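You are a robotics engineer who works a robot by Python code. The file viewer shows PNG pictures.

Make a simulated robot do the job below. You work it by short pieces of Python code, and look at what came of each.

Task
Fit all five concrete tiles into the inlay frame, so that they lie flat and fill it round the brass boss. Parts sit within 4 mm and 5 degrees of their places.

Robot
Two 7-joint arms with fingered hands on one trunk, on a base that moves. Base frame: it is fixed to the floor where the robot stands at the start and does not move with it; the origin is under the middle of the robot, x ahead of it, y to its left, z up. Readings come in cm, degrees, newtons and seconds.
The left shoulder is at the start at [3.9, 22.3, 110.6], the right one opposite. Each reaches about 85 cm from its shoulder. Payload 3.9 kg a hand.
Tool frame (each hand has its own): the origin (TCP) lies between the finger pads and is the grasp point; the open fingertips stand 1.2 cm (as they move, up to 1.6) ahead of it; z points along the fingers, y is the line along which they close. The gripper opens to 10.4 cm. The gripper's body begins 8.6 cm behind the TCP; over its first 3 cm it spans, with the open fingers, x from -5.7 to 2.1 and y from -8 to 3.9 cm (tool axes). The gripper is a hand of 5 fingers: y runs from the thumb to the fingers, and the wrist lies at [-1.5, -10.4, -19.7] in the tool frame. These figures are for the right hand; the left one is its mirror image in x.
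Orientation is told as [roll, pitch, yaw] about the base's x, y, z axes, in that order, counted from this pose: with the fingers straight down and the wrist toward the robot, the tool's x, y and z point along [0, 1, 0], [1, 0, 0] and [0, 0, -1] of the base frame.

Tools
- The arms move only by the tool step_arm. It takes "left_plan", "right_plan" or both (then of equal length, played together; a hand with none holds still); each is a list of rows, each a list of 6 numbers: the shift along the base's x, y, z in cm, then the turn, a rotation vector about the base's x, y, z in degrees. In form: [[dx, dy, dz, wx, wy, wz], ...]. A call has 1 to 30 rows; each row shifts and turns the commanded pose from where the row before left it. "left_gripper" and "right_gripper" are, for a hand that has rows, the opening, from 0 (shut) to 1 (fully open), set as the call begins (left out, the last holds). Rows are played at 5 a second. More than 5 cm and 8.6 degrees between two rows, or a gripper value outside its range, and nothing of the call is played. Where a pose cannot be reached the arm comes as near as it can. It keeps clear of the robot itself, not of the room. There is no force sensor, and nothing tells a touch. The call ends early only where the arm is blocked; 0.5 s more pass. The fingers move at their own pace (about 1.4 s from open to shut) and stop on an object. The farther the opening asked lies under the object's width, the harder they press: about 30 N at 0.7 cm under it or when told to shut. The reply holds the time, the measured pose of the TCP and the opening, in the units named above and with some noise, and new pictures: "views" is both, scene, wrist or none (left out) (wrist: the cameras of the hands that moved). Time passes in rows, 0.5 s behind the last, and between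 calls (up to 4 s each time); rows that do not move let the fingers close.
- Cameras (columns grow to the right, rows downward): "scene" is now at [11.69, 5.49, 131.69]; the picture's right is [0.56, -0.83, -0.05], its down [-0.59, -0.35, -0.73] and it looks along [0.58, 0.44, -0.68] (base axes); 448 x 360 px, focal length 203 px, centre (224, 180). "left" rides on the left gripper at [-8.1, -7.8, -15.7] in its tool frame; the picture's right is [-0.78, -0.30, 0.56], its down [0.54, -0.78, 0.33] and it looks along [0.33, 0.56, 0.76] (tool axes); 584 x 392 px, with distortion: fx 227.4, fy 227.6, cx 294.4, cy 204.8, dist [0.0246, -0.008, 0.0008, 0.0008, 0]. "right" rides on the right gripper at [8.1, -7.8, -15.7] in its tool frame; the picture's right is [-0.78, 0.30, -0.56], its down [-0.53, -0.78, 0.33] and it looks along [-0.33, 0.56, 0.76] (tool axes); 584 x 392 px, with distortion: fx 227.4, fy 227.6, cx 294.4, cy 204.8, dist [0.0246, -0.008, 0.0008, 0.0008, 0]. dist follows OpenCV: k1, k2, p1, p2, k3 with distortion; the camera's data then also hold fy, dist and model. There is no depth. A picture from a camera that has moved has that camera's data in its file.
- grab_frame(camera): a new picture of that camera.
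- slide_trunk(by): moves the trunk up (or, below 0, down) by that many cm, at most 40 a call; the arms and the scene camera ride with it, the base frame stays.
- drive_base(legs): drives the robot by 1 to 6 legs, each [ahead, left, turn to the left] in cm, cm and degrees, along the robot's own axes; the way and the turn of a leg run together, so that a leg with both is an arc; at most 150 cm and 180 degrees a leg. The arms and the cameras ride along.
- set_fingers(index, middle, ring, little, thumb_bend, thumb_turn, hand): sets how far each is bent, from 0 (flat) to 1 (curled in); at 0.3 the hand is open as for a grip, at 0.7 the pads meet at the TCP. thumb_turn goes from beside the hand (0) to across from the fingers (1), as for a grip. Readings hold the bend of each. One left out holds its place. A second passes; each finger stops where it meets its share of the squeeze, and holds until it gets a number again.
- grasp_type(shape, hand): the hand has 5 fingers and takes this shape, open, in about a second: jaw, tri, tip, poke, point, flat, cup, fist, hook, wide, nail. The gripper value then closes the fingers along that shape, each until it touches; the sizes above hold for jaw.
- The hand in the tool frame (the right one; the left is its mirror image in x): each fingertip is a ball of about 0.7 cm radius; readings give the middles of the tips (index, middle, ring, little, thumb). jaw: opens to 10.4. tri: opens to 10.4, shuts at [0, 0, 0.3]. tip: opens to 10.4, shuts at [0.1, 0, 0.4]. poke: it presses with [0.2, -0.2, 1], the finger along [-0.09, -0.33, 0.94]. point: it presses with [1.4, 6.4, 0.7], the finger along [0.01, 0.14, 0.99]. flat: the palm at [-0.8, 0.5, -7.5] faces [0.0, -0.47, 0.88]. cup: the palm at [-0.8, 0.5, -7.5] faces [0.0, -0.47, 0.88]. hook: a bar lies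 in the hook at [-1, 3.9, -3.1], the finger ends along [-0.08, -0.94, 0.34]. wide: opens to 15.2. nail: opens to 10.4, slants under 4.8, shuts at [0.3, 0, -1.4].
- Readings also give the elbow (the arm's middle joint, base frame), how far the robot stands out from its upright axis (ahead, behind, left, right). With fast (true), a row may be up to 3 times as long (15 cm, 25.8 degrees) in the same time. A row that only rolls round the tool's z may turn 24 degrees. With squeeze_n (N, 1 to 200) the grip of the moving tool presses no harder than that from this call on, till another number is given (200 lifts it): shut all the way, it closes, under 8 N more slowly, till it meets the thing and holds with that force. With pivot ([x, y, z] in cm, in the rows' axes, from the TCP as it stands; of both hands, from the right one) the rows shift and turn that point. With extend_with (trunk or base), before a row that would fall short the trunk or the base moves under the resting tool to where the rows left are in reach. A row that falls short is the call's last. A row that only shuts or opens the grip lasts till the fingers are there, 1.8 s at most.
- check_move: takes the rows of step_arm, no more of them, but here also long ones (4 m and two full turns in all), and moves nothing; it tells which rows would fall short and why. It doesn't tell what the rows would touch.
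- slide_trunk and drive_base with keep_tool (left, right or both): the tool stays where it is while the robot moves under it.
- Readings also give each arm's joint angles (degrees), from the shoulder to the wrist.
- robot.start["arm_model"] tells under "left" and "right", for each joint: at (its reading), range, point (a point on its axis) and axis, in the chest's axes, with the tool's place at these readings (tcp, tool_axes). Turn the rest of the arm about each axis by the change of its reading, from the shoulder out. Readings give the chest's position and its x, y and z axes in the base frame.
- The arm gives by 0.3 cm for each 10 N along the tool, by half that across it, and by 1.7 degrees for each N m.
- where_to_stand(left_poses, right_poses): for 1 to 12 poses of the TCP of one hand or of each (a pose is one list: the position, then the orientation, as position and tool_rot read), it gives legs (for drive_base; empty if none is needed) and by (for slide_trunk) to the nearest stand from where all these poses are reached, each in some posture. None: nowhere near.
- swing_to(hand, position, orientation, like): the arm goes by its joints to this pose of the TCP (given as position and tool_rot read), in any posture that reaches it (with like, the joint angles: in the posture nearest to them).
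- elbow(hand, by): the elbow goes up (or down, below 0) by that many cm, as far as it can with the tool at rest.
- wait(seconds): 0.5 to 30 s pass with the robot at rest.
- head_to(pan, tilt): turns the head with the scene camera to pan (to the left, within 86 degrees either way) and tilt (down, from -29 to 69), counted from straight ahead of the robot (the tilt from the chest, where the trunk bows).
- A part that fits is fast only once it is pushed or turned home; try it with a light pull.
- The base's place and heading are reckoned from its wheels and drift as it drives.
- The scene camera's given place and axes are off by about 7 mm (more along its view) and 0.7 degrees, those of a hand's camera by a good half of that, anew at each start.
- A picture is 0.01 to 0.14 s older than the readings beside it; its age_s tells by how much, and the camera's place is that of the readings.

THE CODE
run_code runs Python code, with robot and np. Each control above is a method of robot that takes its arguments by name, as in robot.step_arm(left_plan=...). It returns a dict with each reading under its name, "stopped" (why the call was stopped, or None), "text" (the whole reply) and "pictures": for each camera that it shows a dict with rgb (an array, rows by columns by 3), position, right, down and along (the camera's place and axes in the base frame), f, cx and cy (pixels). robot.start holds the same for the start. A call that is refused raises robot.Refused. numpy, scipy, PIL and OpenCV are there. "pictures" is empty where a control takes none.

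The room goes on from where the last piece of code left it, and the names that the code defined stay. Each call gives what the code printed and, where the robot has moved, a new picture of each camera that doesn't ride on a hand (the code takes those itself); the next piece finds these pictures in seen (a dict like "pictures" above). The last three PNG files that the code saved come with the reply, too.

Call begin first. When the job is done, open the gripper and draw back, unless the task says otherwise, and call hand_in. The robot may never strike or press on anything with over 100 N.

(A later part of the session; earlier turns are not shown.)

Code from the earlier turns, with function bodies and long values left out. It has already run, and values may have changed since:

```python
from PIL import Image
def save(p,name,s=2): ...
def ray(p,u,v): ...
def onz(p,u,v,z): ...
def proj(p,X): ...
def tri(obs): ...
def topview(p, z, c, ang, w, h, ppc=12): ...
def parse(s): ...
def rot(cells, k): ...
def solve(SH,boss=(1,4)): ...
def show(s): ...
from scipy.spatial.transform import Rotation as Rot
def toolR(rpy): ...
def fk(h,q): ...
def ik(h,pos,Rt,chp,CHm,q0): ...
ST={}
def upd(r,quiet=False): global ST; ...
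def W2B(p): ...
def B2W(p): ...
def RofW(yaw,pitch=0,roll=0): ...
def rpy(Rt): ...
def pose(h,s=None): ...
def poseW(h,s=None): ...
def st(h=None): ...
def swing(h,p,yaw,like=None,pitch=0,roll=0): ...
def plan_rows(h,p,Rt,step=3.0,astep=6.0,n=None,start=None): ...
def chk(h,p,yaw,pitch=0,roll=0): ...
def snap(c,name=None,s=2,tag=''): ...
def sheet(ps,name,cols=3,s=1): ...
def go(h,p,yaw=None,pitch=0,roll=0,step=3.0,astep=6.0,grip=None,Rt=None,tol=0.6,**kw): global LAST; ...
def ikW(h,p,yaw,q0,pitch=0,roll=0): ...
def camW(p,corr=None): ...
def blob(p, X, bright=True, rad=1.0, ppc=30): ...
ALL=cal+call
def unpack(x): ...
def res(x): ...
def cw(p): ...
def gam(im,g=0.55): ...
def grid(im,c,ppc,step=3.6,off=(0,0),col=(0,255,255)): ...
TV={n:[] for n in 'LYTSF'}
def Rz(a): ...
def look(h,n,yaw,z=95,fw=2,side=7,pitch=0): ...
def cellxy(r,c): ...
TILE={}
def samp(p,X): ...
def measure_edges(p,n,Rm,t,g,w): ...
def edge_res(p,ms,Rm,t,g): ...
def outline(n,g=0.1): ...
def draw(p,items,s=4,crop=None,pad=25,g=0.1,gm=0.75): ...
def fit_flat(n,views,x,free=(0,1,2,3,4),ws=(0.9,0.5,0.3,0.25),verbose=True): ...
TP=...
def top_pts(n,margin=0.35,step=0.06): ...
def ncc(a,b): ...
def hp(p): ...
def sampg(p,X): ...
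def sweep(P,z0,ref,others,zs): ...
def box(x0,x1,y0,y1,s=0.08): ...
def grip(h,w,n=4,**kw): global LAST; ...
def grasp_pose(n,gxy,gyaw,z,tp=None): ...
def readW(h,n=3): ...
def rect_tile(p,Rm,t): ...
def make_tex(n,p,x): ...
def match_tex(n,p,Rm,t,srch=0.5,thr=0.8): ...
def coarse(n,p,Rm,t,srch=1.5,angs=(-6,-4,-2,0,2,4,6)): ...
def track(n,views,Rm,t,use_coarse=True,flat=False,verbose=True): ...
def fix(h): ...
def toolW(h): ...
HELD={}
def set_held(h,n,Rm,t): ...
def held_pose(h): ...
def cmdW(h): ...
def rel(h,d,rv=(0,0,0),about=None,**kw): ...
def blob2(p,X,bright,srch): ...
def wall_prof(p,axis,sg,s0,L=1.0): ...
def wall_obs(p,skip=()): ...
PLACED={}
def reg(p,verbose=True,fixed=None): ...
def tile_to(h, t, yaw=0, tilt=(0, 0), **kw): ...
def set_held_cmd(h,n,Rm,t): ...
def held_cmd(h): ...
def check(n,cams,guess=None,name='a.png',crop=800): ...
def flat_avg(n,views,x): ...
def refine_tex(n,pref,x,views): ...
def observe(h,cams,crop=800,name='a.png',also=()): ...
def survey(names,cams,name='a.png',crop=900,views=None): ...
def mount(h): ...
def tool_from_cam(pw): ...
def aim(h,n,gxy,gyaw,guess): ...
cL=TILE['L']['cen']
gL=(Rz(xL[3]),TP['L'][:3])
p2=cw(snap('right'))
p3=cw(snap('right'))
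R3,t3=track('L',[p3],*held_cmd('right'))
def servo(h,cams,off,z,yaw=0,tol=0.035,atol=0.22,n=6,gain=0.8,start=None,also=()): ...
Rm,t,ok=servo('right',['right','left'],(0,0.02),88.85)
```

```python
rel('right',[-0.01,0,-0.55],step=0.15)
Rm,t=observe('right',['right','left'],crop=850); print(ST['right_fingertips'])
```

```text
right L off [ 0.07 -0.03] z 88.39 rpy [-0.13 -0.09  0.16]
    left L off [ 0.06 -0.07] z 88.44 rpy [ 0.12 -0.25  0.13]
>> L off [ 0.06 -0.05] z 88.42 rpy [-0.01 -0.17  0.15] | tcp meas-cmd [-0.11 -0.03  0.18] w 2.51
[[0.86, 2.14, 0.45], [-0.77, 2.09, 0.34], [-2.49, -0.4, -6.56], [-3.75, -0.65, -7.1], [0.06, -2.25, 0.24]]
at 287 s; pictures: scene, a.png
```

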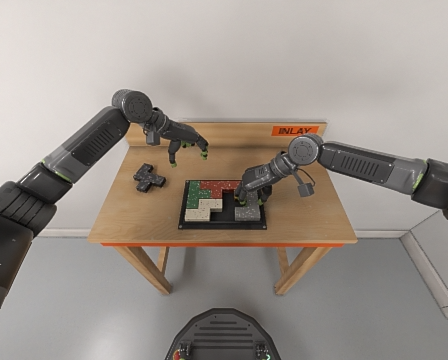

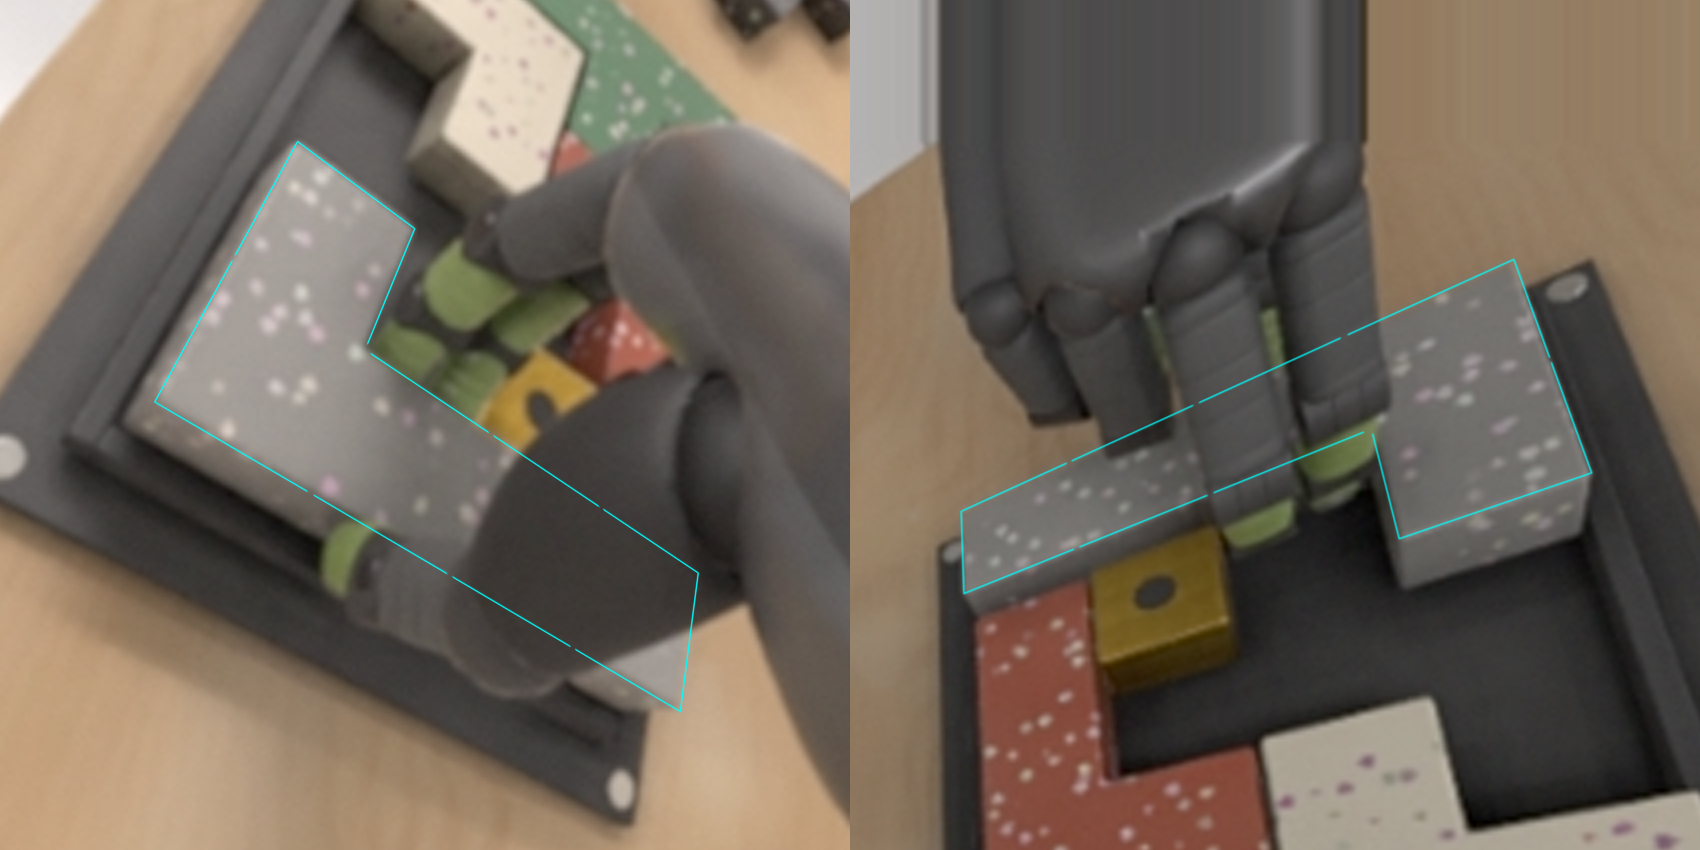

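```python
rel('right',[-0.06,0.03,-0.3],step=0.15)
Rm,t=observe('right',['right','left'],name=None)
if t[2]<88.25 and abs(Rot.from_matrix(Rm).as_euler('xyz',degrees=True)[:2]).max()<1:
    rel('right',[-0.03,0,-0.25],step=0.15)
    Rm,t=observe('right',['right','left'],crop=850); print(ST['right_fingertips'])
```

```text
right L off [0.07 0.02] z 88.03 rpy [-0.05 -0.1   0.19]
    left L off [ 0.06 -0.04] z 88.08 rpy [ 0.1  -0.27  0.18]
>> L off [ 0.07 -0.01] z 88.06 rpy [ 0.03 -0.18  0.19] | tcp meas-cmd [0.01 0.   0.03] w 2.51
    right L off [0.02 0.04] z 87.78 rpy [-0.18 -0.08  1.02]
    left L off [ 0.01 -0.01] z 87.82 rpy [ 0.11 -0.25  0.94]
>> L off [0.01 0.01] z 87.80 rpy [-0.04 -0.17  0.98] | tcp meas-cmd [-0.18  0.04  0.01] w 2.46
[[0.86, 2.14, 0.45], [-0.77, 2.09, 0.34], [-2.49, -0.4, -6.56], [-3.75, -0.65, -7.1], [0.05, -2.27, 0.3]]
at 289 s; pictures: scene, a.png
```

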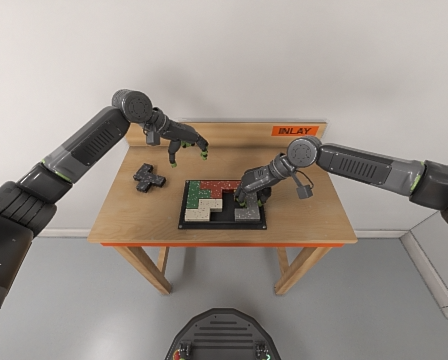

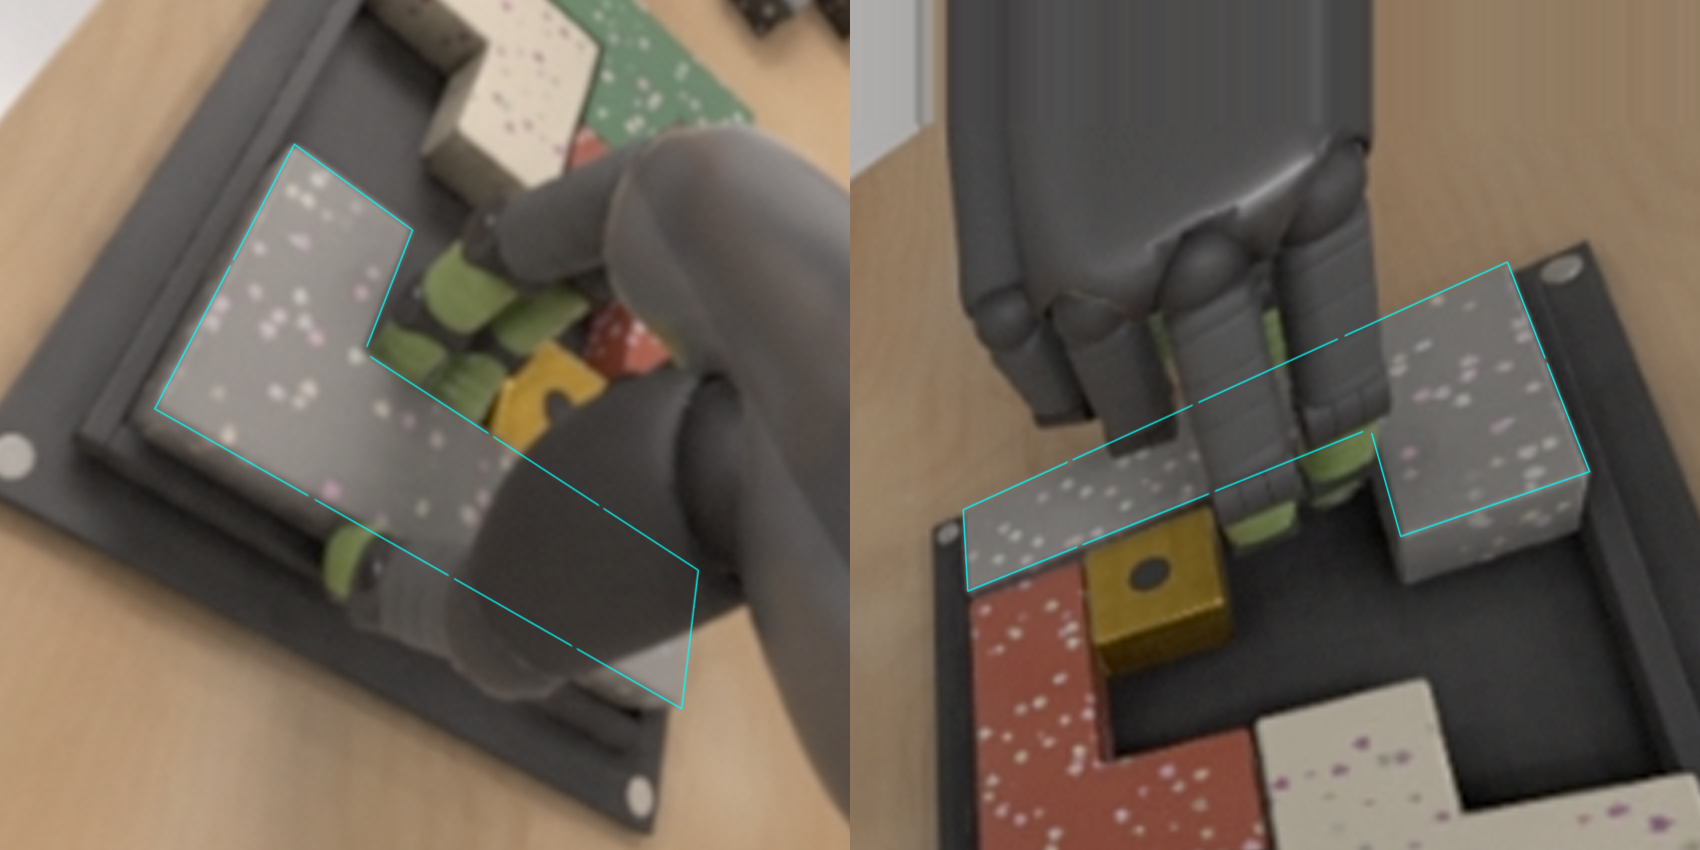

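```python
rel('right',[-0.1,-0.15,-0.03],step=0.08); observe('right',['right','left'],name=None)
grip('right',4.3,n=5); observe('right',['right','left'],name=None)
rel('right',[0,0,6],step=0.7)
go('left',[5,16,95],-50); go('right',[4,-11,95],50); upd(robot.wait(seconds=0.5))
survey('TYSL',['right','left']);
```

```text
right L off [-0.08 -0.08] z 87.70 rpy [ 0.09 -0.23 -0.27]
    left L off [-0.1  -0.13] z 87.75 rpy [ 0.31 -0.2  -0.27]
>> L off [-0.09 -0.11] z 87.72 rpy [ 0.2  -0.21 -0.27] | tcp meas-cmd [-0.11  0.12  0.03] w 2.46
    right L off [-0.08 -0.06] z 87.57 rpy [-0.08  0.1  -0.34]
    left L off [-0.09 -0.1 ] z 87.59 rpy [ 0.4   0.04 -0.44]
>> L off [-0.09 -0.08] z 87.58 rpy [ 0.16  0.07 -0.39] | tcp meas-cmd [-0.11  0.12  0.02] w 4.17
  dev [0.04 0.42 0.  ] 0.5
reg right marks [0, 1, 2, 3, 4] walls 2 tilepts 0 y [-0.03  0.01  0.06 -0.02 -0.1  -0.03] res 0.62
reg left marks [0, 1, 2, 3, 4] walls 2 tilepts 0 y [-0.02 -0.    0.18 -0.03  0.03  0.02] res 1.0
>> T off [-0.02  0.06] z 87.62 rpy [-0.12 -0.04  0.  ]
>> Y off [-0.03  0.28] z 87.62 rpy [0.03 0.19 0.17]
>> S off [-0.08  0.12] z 87.61 rpy [ 0.08 -0.05  0.08]
>> L off [-0.1  -0.08] z 87.61 rpy [ 0.15 -0.1  -0.39]
at 299 s; pictures: scene, a.png
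```

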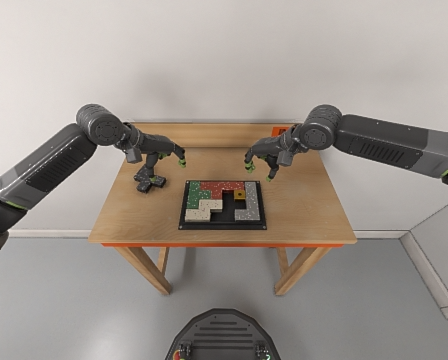

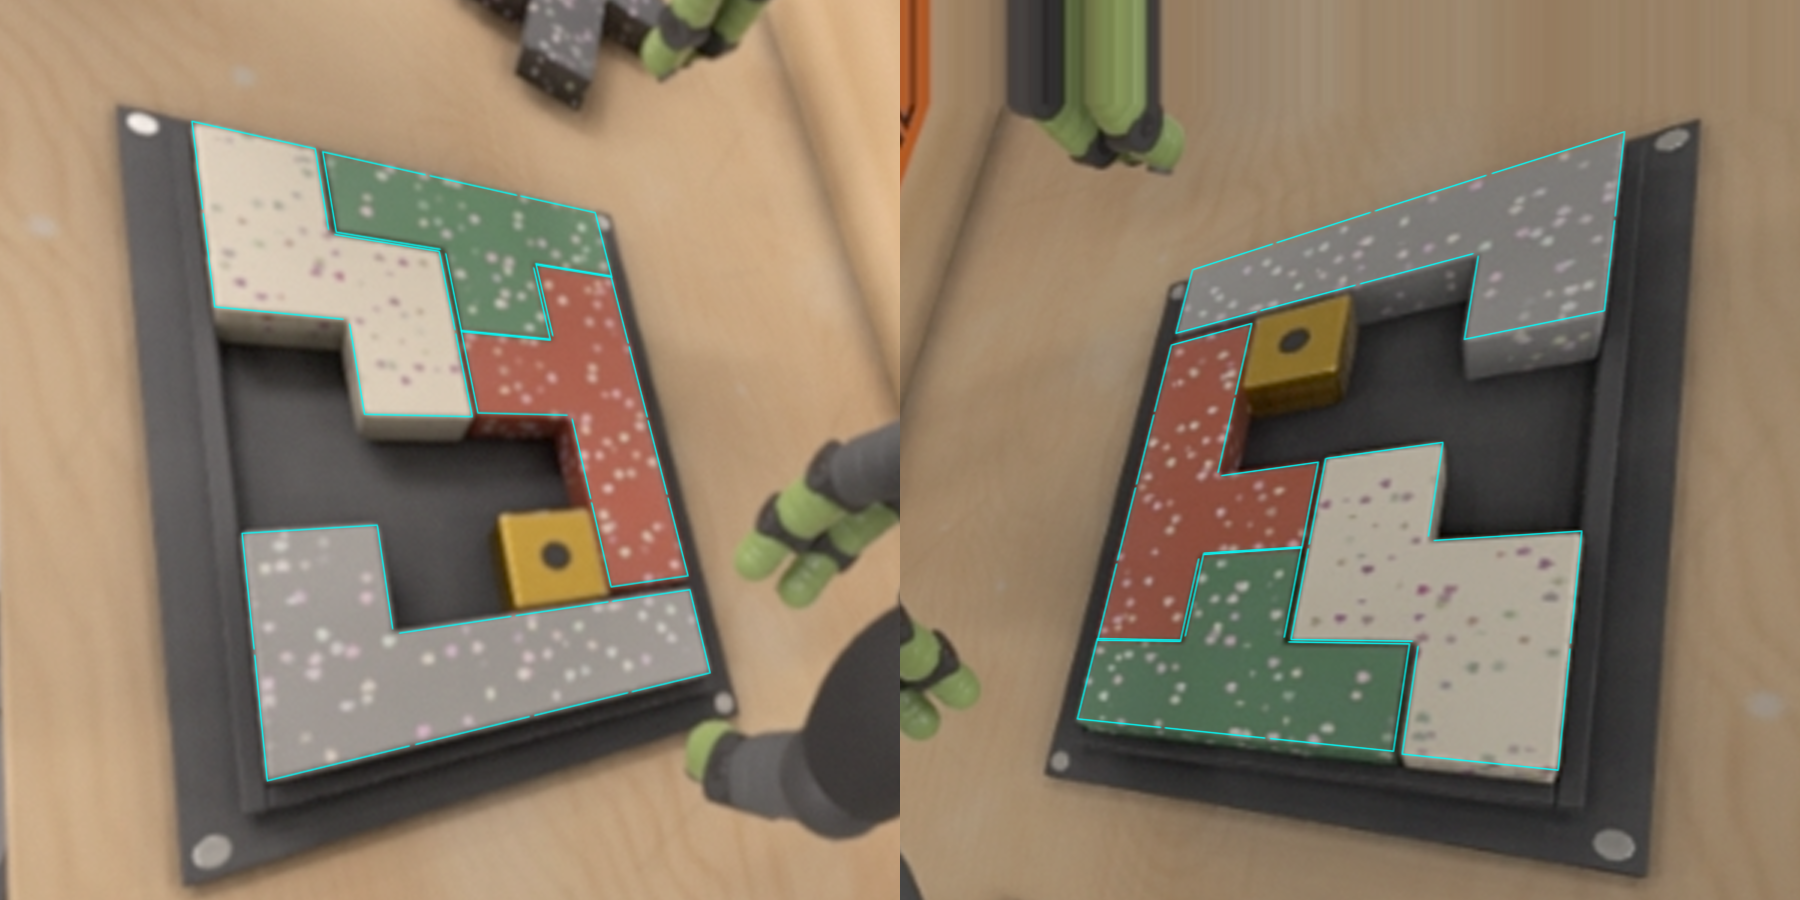

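```python
cF=TILE['F']['cen']; print(cF)
go('right',[4,-24,100],30)
GF=(-1.8,-3.6)
gp,gy=grasp_pose('F',GF,90,86.8); print(gp,gy)
go('left',[gp[0]+4,gp[1]+3,95],gy,grip=8.5/10.4)
go('left',[gp[0]+4,gp[1]+3,92],gy,step=1.5); upd(robot.wait(seconds=0.5)); st('left')
pF=cw(snap('left')); xF=fit_flat('F',[pF],TP['F'],free=(0,1,3),ws=(0.4,0.25,0.2)); make_tex('F',pF,xF)
xF=refine_tex('F',pF,xF,[cw(p) for p in TV['F']]+[cw(ALL[3]),cw(ALL[6]),cw(ALL[12]),cw(TV['S'][1])])
flat_avg('F',[cw(p) for p in TV['F']],xF); print(xF)
Image.fromarray(draw(pF,[('F',Rz(xF[3]),xF[:3],(0,255,255))],crop=900,s=5,g=0.1)).save('a.png')
```

```text
[-2.52 -1.8 ]
[ 7.57  25.611 86.8  ] -18.83193263081759
left W [11.47 28.77 92.  ] [  0.1   0.1 -19. ] w 8.39 q [52.2, 49.4, -45.6, 89.1, 59.2, -64.7, 9.6] elbW [-25.  46. 107.]
F [   9.46   25.77   87.08 -108.63    0.08] n 24 med res px 0.28
F 43 features
refine F [ 0.001  0.035  0.023 -0.027] n 90 mad 0.031
F 44 features
F t [ 9.52 25.63 86.97] rpy [   0.06   -0.08 -108.69] n [44] res 0.02 px sd [0.01 0.   0.03 0.35 0.33 0.07]
F t [ 9.49 25.82 87.11] rpy [   0.34   -0.3  -108.38] n [44] res 0.02 px sd [0.   0.01 0.03 0.31 0.4  0.07]
[   9.489   25.755   87.08  -108.607    0.08 ]
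at 303 s; pictures: scene, a.png
```

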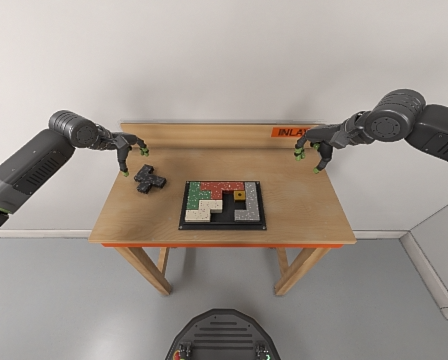

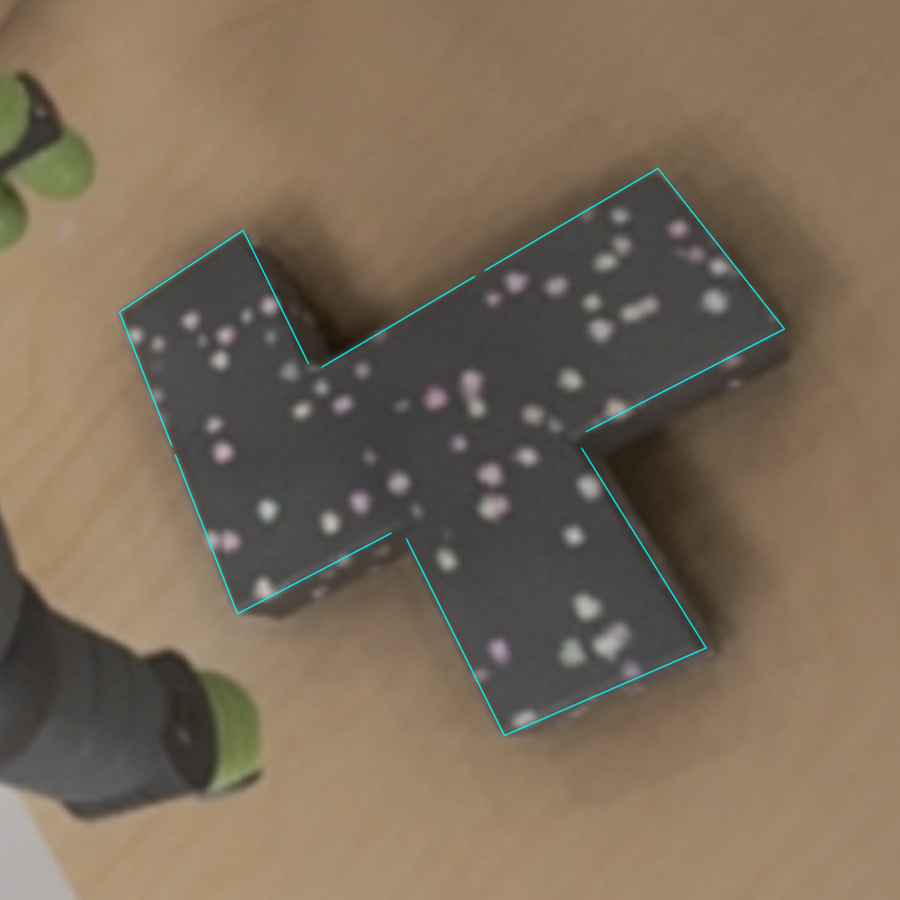

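```python
TP['F']=xF; gp,gy=grasp_pose('F',(-1.7,-3.6),90,86.8); gF=(Rz(xF[3]),xF[:3])
go('left',[gp[0],gp[1],90.5],gy,step=1.5); go('left',[gp[0],gp[1],88.8],gy,step=0.6)
d,dy,hz,pw,Rm,t=aim('left','F',(-1.7,-3.6),90,gF)
rel('left',d,rv=(0,0,dy),step=0.2)
rel('left',[0,0,-hz-0.3],step=0.5)
d,dy,hz,pw,Rm,t=aim('left','F',(-1.7,-3.6),90,gF)
assert np.linalg.norm(d)<0.3
grip('left',0,n=8,squeeze_n=22); st('left'); print(ST['left_fingertips'])
p2=cw(snap('left')); Rm,t=track('F',[p2],*gF); set_held_cmd('left','F',Rm,t)
rel('left',[0,0,3],step=0.5); upd(robot.wait(seconds=0.5))
p3=cw(snap('left')); R3,t3=track('F',[p3],*held_cmd('left')); set_held_cmd('left','F',R3,t3); print(HELD['left'][2]); st('left')
sheet([draw(p2,[('F',Rm,t,(0,255,255))],crop=800),draw(p3,[('F',R3,t3,(0,255,255))],crop=800)],'a.png',cols=2)
chk('left',[16.5,1,90],5);
```

```text
dev [-0.25  0.25  0.04] 0.4
tcp in tile [-1.94 -3.78  1.8 ] rpy [ 0.1  0.  89.5] want (-1.7, -3.6) 90
  dev [-0.07  0.4  -0.01] 0.5
tcp in tile [-1.85 -3.43 -0.42] rpy [ 0.1  0.1 90. ] want (-1.7, -3.6) 90
left W [ 7.53 25.68 86.71] [  0.    0.2 -18.6] w 6.44 q [44.8, 50.7, -48.7, 97.4, 51.3, -60.0, 19.6] elbW [-27.  47. 105.]
[[-0.89, 3.74, 0.4], [0.86, 3.91, 0.4], [2.52, -0.5, -6.48], [3.72, -0.56, -7.07], [0.01, -4.09, 0.21]]
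F t [ 9.51 25.7  86.98] rpy [   0.      0.13 -108.51] n [37] res 0.03 px sd [0.02 0.01 0.02 0.18 0.15 0.08]
  dev [0.17 0.41 0.06] 0.5
F t [ 9.44 25.82 90.03] rpy [  -0.27   -1.11 -108.58] n [38] res 0.03 px sd [0.02 0.01 0.02 0.18 0.15 0.08]
[ 1.094  1.557 -0.335]
left W [ 7.77 25.67 89.73] [  0.    0.2 -18.6] w 6.44 q [47.4, 51.6, -47.5, 99.5, 53.6, -63.8, 19.7] elbW [-27.  47. 106.]
every row is in reach
left fingertips at the last pose, as now bent (base frame): [[70.0, 43.7, 89.6], [69.4, 45.3, 89.7], [64.7, 45.3, 96.7], [64.1, 46.3, 97.1], [62.2, 41.6, 89.7]]
at 313 s; pictures: scene, a.png
```

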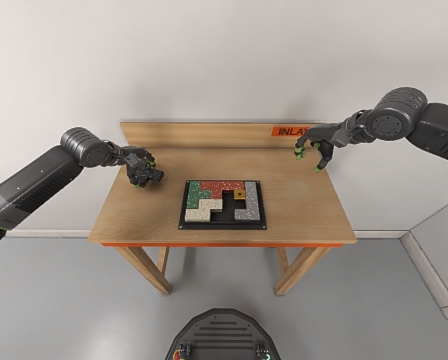

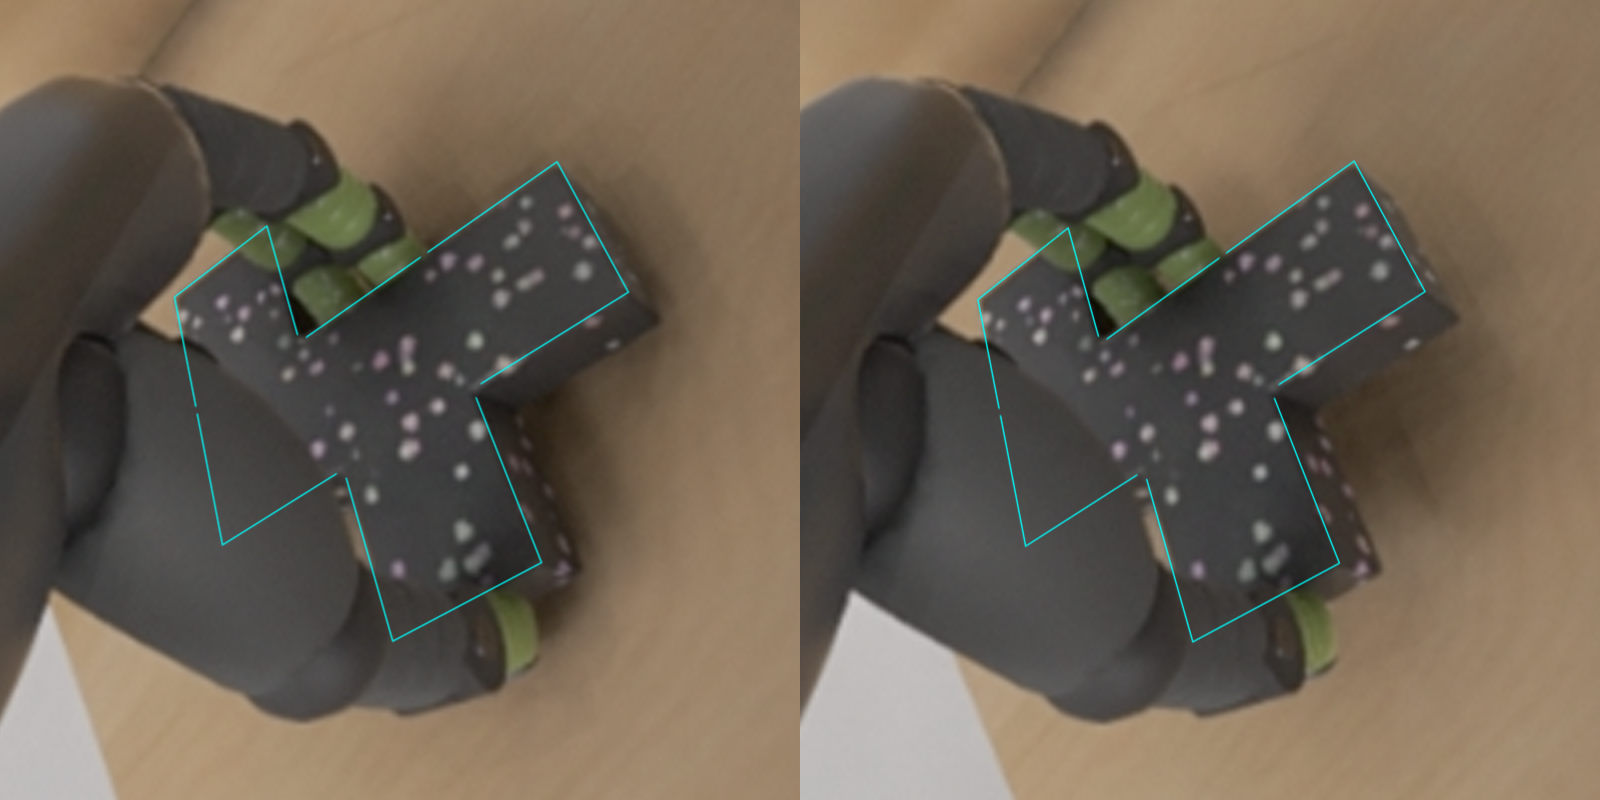

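```python
tile_to('left',[17.5,18,90.8],yaw=-103,step=1.5,astep=3)
tile_to('left',[18.3,1.5,90.3],yaw=-84,step=1.5,astep=3); st('left')
upd(robot.wait(seconds=0.5)); p3=reg(snap('left'),fixed={}); R3,t3=track('F',[p3],*held_cmd('left')); set_held_cmd('left','F',R3,t3)
tile_to('left',[18.3,1.5,87.6],yaw=-84,step=0.5)
upd(robot.wait(seconds=0.5)); p3=reg(snap('left'),fixed={}); R3,t3=track('F',[p3],*held_cmd('left')); set_held_cmd('left','F',R3,t3)
tile_to('left',[18.3,1.5,87.05],yaw=-84,step=0.15)
grip('left',8.2,n=5)
rel('left',[0,0,6],step=0.8); upd(robot.wait(seconds=0.5))
p3=reg(snap('left'),fixed={}); R3,t3=track('F',[p3],Rz(-84),np.array([18.3,1.5,87.08]))
TP['F']=np.r_[t3[:2],87.08,np.degrees(np.arctan2(R3[1,0],R3[0,0])),0.1]
go('left',[7,22,97],-40); st('left')
Image.fromarray(draw(p3,[('F',R3,t3,(0,255,255))],s=2.5)).save('a.png')
```

```text
dev [ 0.04  0.36 -0.07] 0.3
  dev [0.11 0.37 0.04] 0.4
left W [16.98  0.62 89.98] [ 1.3 -0.3  6. ] w 6.44 q [62.9, 3.9, -58.1, 65.5, 20.0, -80.6, 54.7] elbW [-14.  23. 105.]
reg left marks [0, 2] walls 1 tilepts 0 y [-0.05  0.1   0.03 -0.02 -0.04  0.02] res 2.8
F t [18.62  1.55 90.36] rpy [  0.11  -0.84 -84.21] n [38] res 0.03 px sd [0.01 0.01 0.02 0.15 0.17 0.08]
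reg left marks [0, 2] walls 1 tilepts 0 y [-0.02 -0.06 -0.02  0.05 -0.   -0.04] res 3.13
F t [18.19  1.42 87.55] rpy [ -0.11   0.13 -83.8 ] n [37] res 0.03 px sd [0.01 0.01 0.02 0.15 0.17 0.08]
  dev [ 0.    0.41 -0.04] 0.7
reg left marks [0, 2] walls 1 tilepts 0 y [-0.04  0.06  0.08 -0.01 -0.06 -0.02] res 2.2
F t [18.24  1.54 87.12] rpy [ -0.06   0.09 -84.4 ] n [44] res 0.02 px sd [0.01 0.01 0.03 0.19 0.22 0.07]
left W [ 7.03 22.18 97.19] [  0.   -0.4 -40.3] w 8.15 q [55.1, 48.9, -43.2, 98.4, 70.9, -72.2, -3.8] elbW [-24.  46. 108.]
at 329 s; pictures: scene, a.png
```

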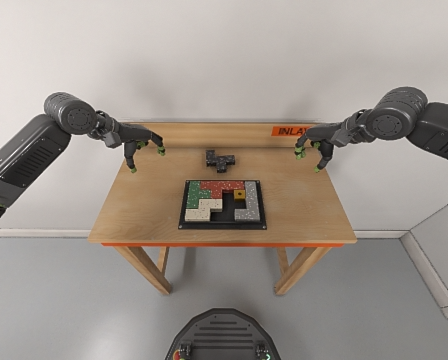

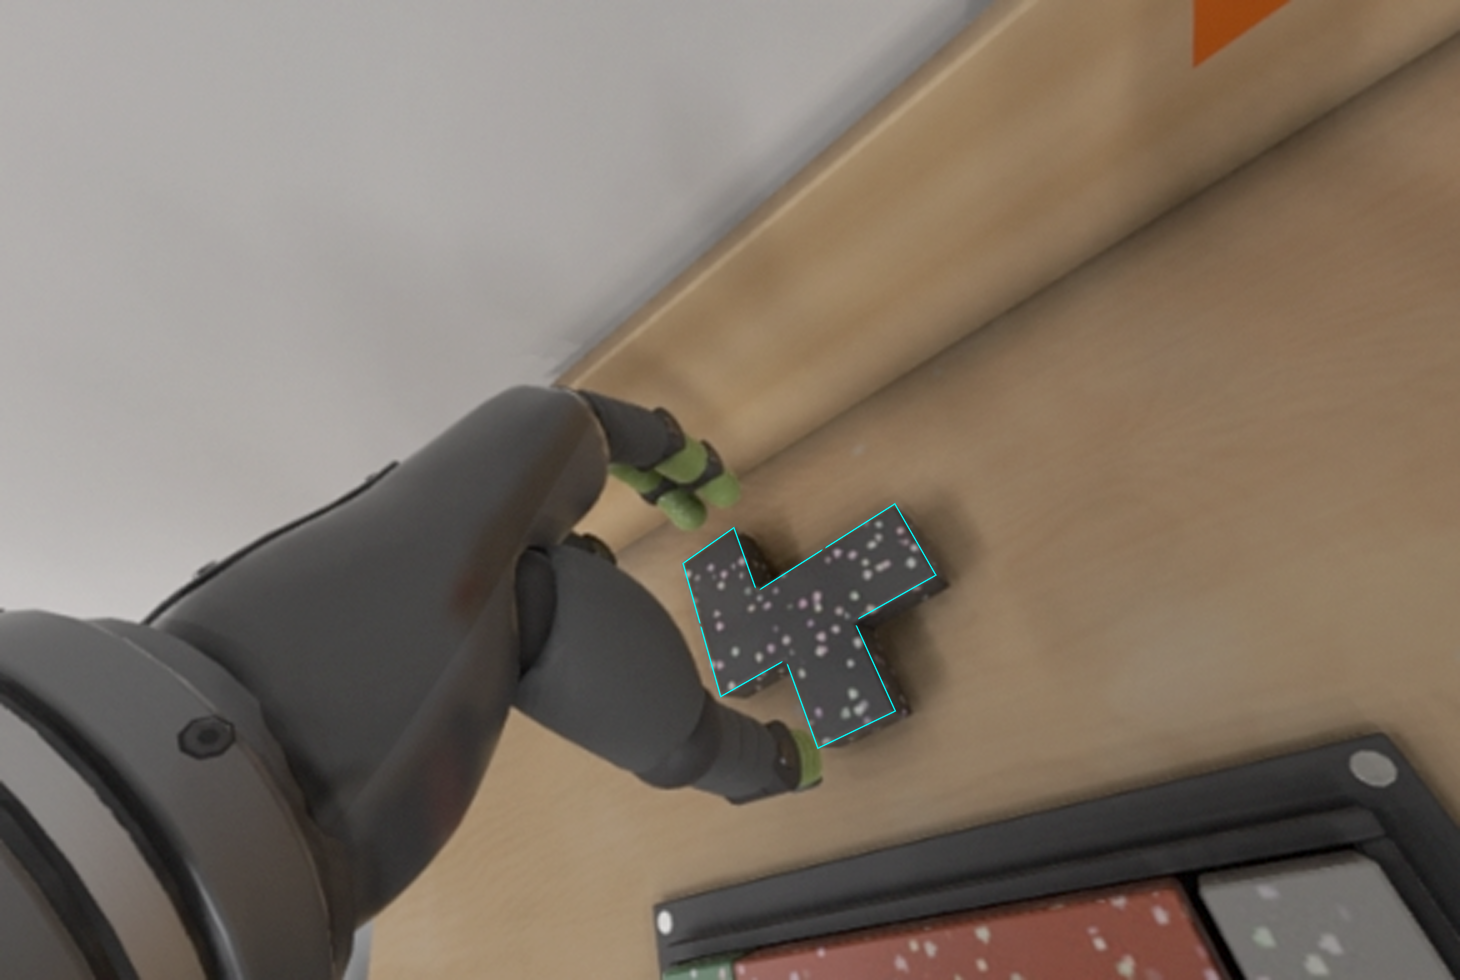

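```python
gp,gy=grasp_pose('F',(-1.75,-3.6),90,87.08); gF=(Rz(TP['F'][3]),TP['F'][:3]); print(gp,gy)
go('right',[gp[0]-1,gp[1]-2,96],gy,grip=8.4/10.4)
go('right',[gp[0],gp[1],90.5],gy,pitch=-1,step=1.5); go('right',[gp[0],gp[1],88.8],gy,pitch=-1,step=0.6)
d,dy,hz,pw,Rm,t=aim('right','F',(-1.75,-3.6),90,gF)
rel('right',d,rv=(0,0,dy),step=0.2)
rel('right',[0,0,-hz+0.1],step=0.4)
d,dy,hz,pw,Rm,t=aim('right','F',(-1.75,-3.6),90,gF)
rel('right',[d[0]*0.7,d[1]*0.7,-hz-0.03],step=0.1)
d,dy,hz,pw,Rm,t=aim('right','F',(-1.75,-3.6),90,gF); st('right')
Image.fromarray(draw(pw,[('F',Rm,t,(0,255,255))],crop=900,s=5)).save('a.png')
```

```text
[16.528  0.6   87.08 ] 5.603976866110017
tcp in tile [-1.73 -3.65  1.73] rpy [-0.3 -1.  90.2] want (-1.75, -3.6) 90
tcp in tile [-1.7  -3.52  0.2 ] rpy [-0.5 -0.9 89.7] want (-1.75, -3.6) 90
tcp in tile [-1.69 -3.64 -0.08] rpy [-0.4 -0.8 89.7] want (-1.75, -3.6) 90
right W [16.58  0.49 87.1 ] [-0.4 -0.7  5.3] w 8.22 q [80.5, 8.8, -96.8, 65.2, 48.5, -57.8, 65.7] elbW [-12. -26. 113.]
at 339 s; pictures: scene, a.png
```

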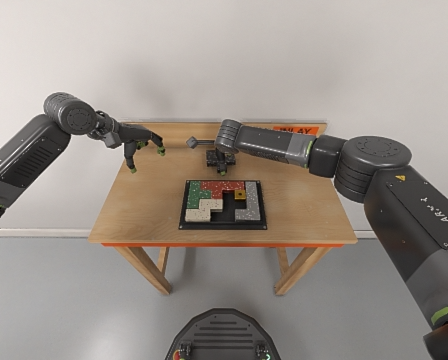

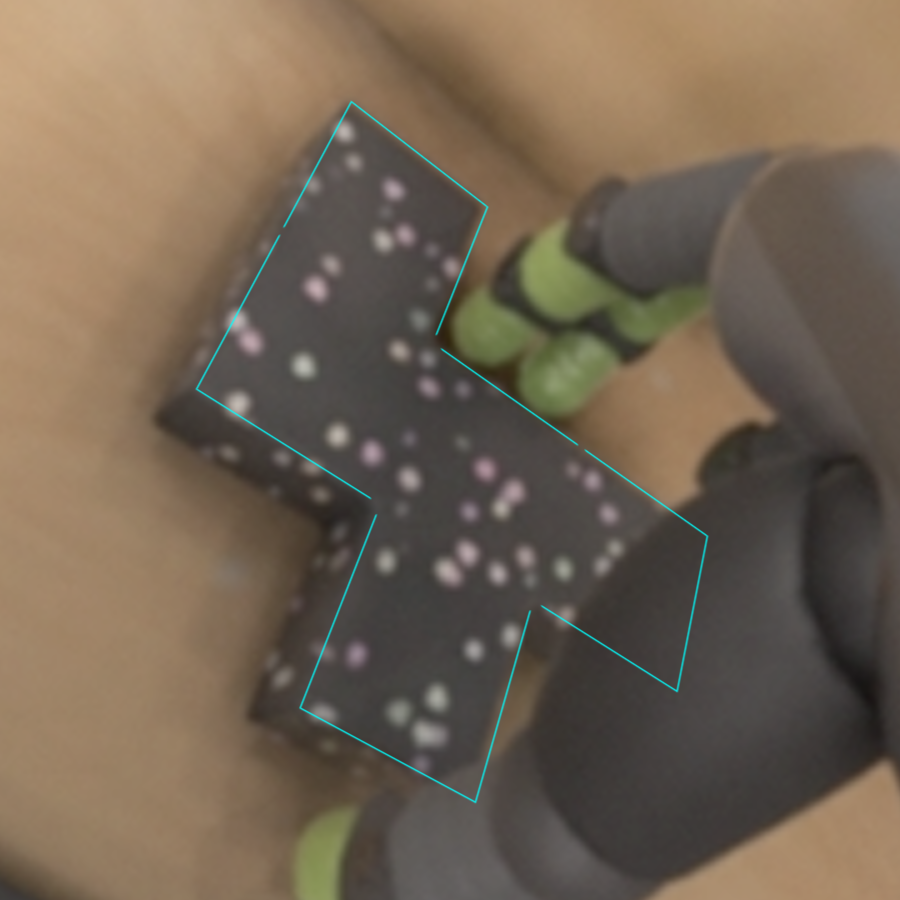

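```python
def intool(h,n):
    pw=cw(snap(h)); Rm,t=track(n,[pw],*held_cmd(h),verbose=False); p,Rt=tool_from_cam(pw); loc=Rm.T@(p-t); loc[:2]+=TILE[n]['cen']
    print('t=%.1f tcp in tile'%ST['t'],np.round(loc,2),'rpy',np.round(rpy(Rm.T@Rt),1),'w',ST[h+'_width']); set_held_cmd(h,n,Rm,t); return pw,Rm,t
set_held_cmd('right','F',Rm,t)
grip('right',0,n=8,squeeze_n=20); intool('right','F'); print(ST['right_fingertips'])
rel('right',[0,0,1.0],step=0.3); intool('right','F')
upd(robot.wait(seconds=3)); pw,Rm,t=intool('right','F')
Image.fromarray(draw(pw,[('F',Rm,t,(0,255,255))],crop=900,s=5)).save('a.png')
```

```text
t=341.9 tcp in tile [-1.71 -3.65 -0.06] rpy [-0.4 -0.7 89.8] w 6.12
[[0.89, 3.98, 0.43], [-1.01, 4.08, 0.41], [-2.49, -0.52, -6.56], [-3.69, -0.49, -6.99], [-0.02, -3.92, 0.27]]
t=343.1 tcp in tile [-1.69 -3.65 -0.05] rpy [ 1.2 -0.7 89.9] w 6.11
t=346.1 tcp in tile [-1.71 -3.64 -0.06] rpy [ 1.4 -0.8 89.2] w 6.07
at 346 s; pictures: scene, a.png
```

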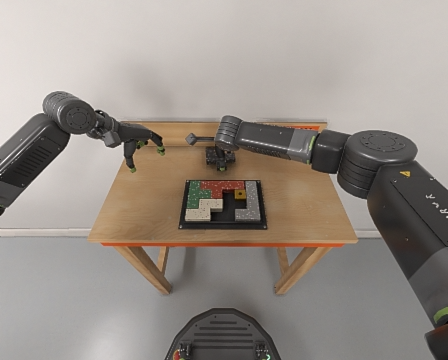

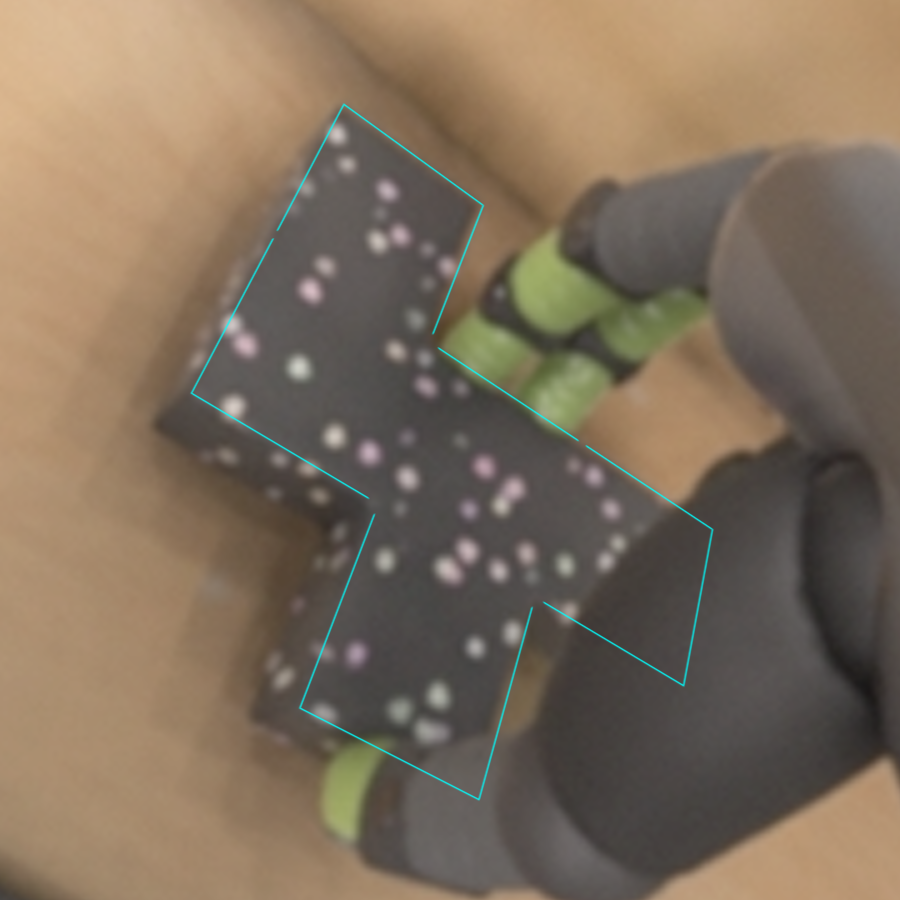

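```python
rel('right',[0,0,2.7],step=0.5)
tile_to('right',[15,0,90.9],yaw=0,step=1.2,astep=4); intool('right','F')
tile_to('right',[cF[0],cF[1]+0.09,90.7],step=1.2)
go('left',[6,16,95],-50)
tile_to('right',[cF[0],cF[1]+0.09,90.05],step=0.3); st()
Rm,t=observe('right',['right','left'],crop=850,also='SL')
```

```text
t=352.6 tcp in tile [-1.73 -3.56 -0.02] rpy [ 2.9 -0.9 89.7] w 6.12
  dev [0.34 0.36 0.08] 0.3
left W [ 6.3  16.42 95.1 ] [  0.2   0.1 -50. ] w 8.15 q [55.0, 42.6, -46.5, 97.8, 70.4, -72.0, -8.7] elbW [-22.  43. 106.]
right W [-1.96 -3.56 90.04] [ 3.  -0.9 89.4] w 6.09 q [73.1, 33.7, -82.6, 93.5, 99.1, -57.7, -37.3] elbW [-17. -39. 111.]
    right F off [-0.18  0.01] z 89.98 rpy [-0.13 -0.39 -0.59]
    left F off [-0.2   0.01] z 90.02 rpy [ 0.04 -0.42 -0.6 ]
>> F off [-0.19  0.01] z 90.00 rpy [-0.04 -0.4  -0.59] | tcp meas-cmd [ 0.03 -0.09  0.28] w 6.09
         right S off [-0.04  0.29] z 87.43 rpy [0.   0.   0.13]
         left S off [-0.08  0.06] z 87.47 rpy [ 0.   -0.    0.08]
         right L off [-0.09 -0.08] z 87.56 rpy [-0.  -0.  -0.4]
         left L off [-0.11 -0.26] z 87.44 rpy [ 0.   -0.   -0.46]
at 358 s; pictures: scene, a.png
```

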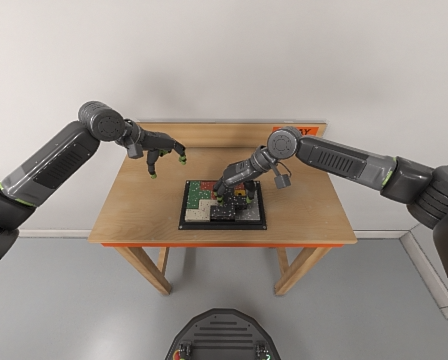

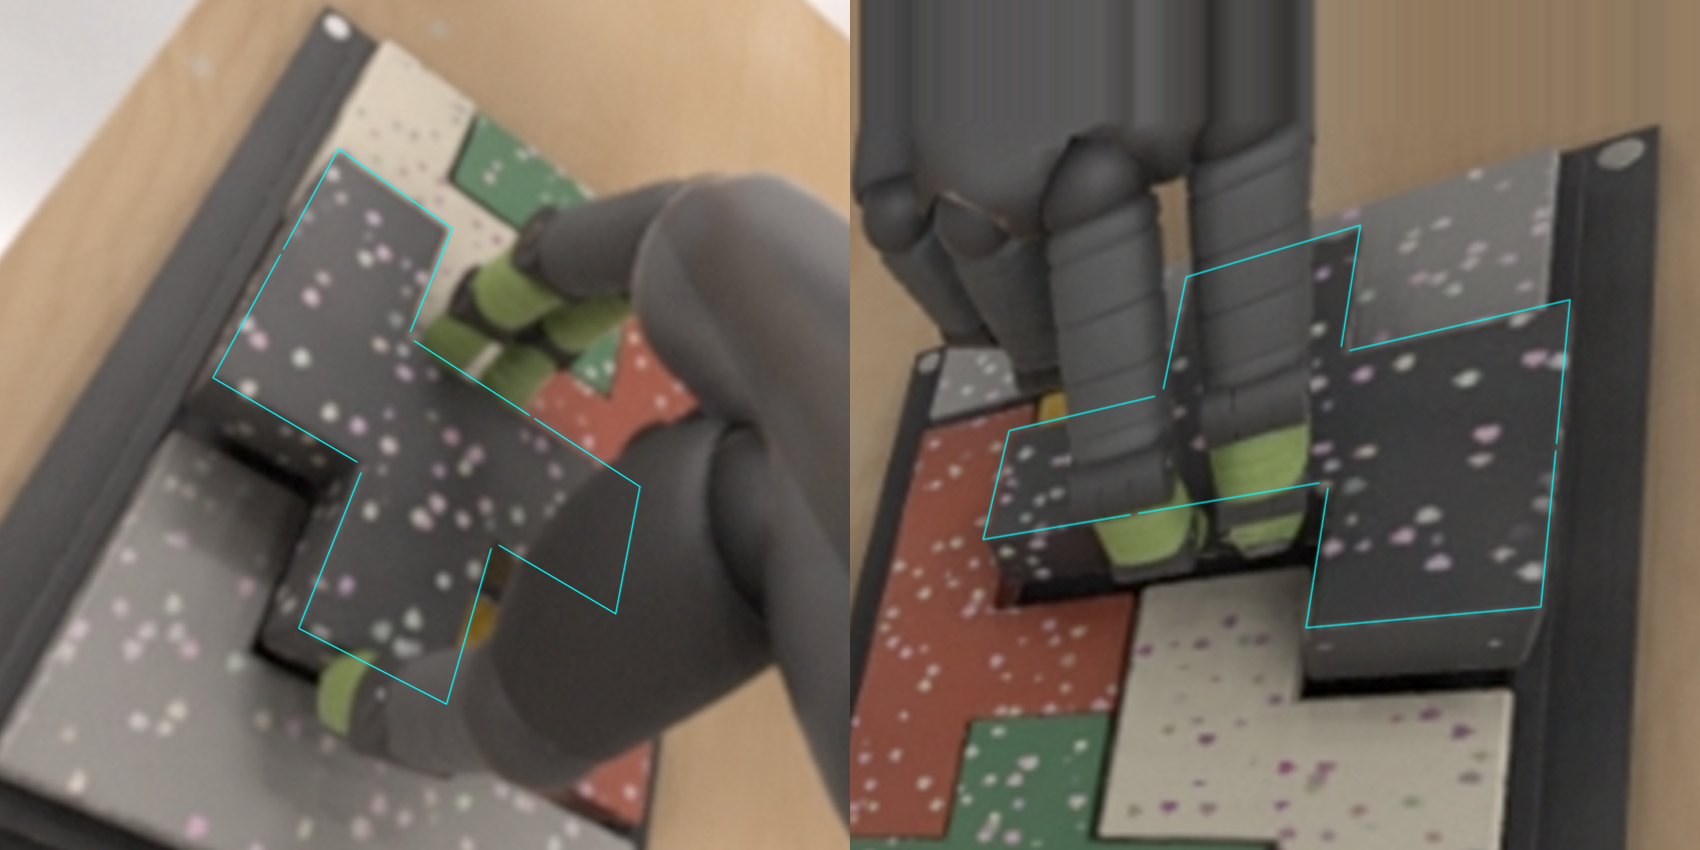

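```python
for n in PLACED:
    Rm_,t_=PLACED[n]; PLACED[n]=(Rz(np.degrees(np.arctan2(Rm_[1,0],Rm_[0,0]))),np.r_[t_[:2],87.615])
FIXED=dict(PLACED)
_reg=reg
def observe(h,cams,crop=800,name='a.png',also=()):
    n=HELD[h][0]; upd(robot.wait(seconds=0.5)); vs=[reg(snap(c),fixed=FIXED,verbose=False) for c in cams]; Rm,t=held_cmd(h)
    def rep(n,Rm,t): return '%s off %s z %.2f rpy %s'%(n,np.round(t[:2]-TILE[n]['cen'],2),t[2],np.round(Rot.from_matrix(Rm).as_euler('xyz',degrees=True),2))
    Rm,t=track(n,vs[:1],Rm,t,verbose=False); print('   ',cams[0],rep(n,Rm,t))
    if len(vs)>1:
        R2,t2=track(n,vs[1:],Rm,t,use_coarse=False,verbose=False); print('   ',cams[1],rep(n,R2,t2))
        t=(t+t2)/2; Rm=Rot.from_matrix([Rm,R2]).mean().as_matrix()
    set_held_cmd(h,n,Rm,t); items=[(n,Rm,t,(0,255,255))]
    print('>>',rep(n,Rm,t),'| tcp meas-cmd',np.round(toolW(h)[0]-cmdW(h)[0],2),'w',ST[h+'_width'])
    if name: sheet([draw(v,items,crop=crop,g=0.1) for v in vs],name,cols=len(vs))
    return Rm,t
Rm,t,ok=servo('right',['right','left'],(-0.05,0.09),89.88,tol=0.06,atol=0.45,n=5,start=(Rm,t))
if ok:
    rel('right',[0,0,-0.55],step=0.15); Rm,t=observe('right',['right','left'],crop=850)
```

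```text
right F off [-0.11  0.15] z 89.92 rpy [-0.3  -0.36 -0.1 ]
    left F off [-0.12  0.15] z 89.94 rpy [-0.14 -0.35 -0.12]
>> F off [-0.12  0.15] z 89.93 rpy [-0.22 -0.35 -0.11] | tcp meas-cmd [ 0.12 -0.03  0.26] w 6.09
    right F off [-0.12  0.08] z 89.93 rpy [-0.42  0.23 -0.08]
    left F off [-0.13  0.09] z 89.95 rpy [-0.21  0.11 -0.09]
>> F off [-0.13  0.08] z 89.94 rpy [-0.32  0.17 -0.09] | tcp meas-cmd [-0.01  0.05  0.24] w 6.09
    right F off [-0.02  0.13] z 89.84 rpy [-0.02  0.    0.67]
    left F off [-0.03  0.13] z 89.85 rpy [ 0.08 -0.05  0.68]
>> F off [-0.03  0.13] z 89.85 rpy [ 0.03 -0.02  0.68] | tcp meas-cmd [0.03 0.15 0.23] w 6.01
  dev [-0.03  0.01  0.35] 0.4
    right F off [-0.01  0.07] z 89.94 rpy [-0.02  0.01  0.68]
    left F off [-0.03  0.06] z 89.94 rpy [ 0.04 -0.03  0.71]
>> F off [-0.02  0.07] z 89.94 rpy [ 0.01 -0.01  0.69] | tcp meas-cmd [-0.03  0.01  0.35] w 6.01
    right F off [0.02 0.03] z 89.82 rpy [-0.18  0.04 -0.69]
    left F off [0.01 0.03] z 89.84 rpy [-0.02 -0.06 -0.66]
>> F off [0.01 0.03] z 89.83 rpy [-0.1  -0.01 -0.67] | tcp meas-cmd [0.12 0.01 0.21] w 6.01
at 364 s; pictures: scene
```

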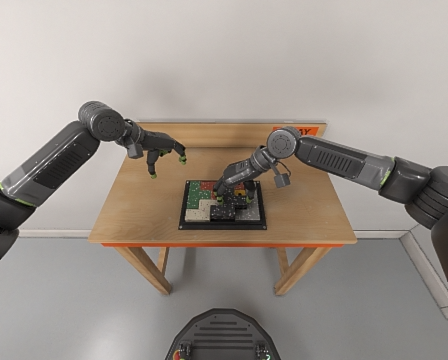

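```python
rel('right',[-0.06,0.05,-0.5],rv=(0,0,0.15),about=t,step=0.15); Rm,t=observe('right',['right','left'],crop=850); print(ST['right_fingertips'])
```

```text
right F off [-0.12  0.06] z 89.37 rpy [-0.27  0.09 -0.73]
    left F off [-0.13  0.06] z 89.39 rpy [ 0.03 -0.03 -0.71]
>> F off [-0.12  0.06] z 89.38 rpy [-0.12  0.03 -0.72] | tcp meas-cmd [-0.06 -0.2   0.23] w 6.01
[[0.76, 4.02, 0.36], [-0.91, 4.01, 0.35], [-2.52, -0.5, -6.52], [-3.69, -0.49, -6.99], [0.01, -4.03, 0.26]]
at 365 s; pictures: scene, a.png
```

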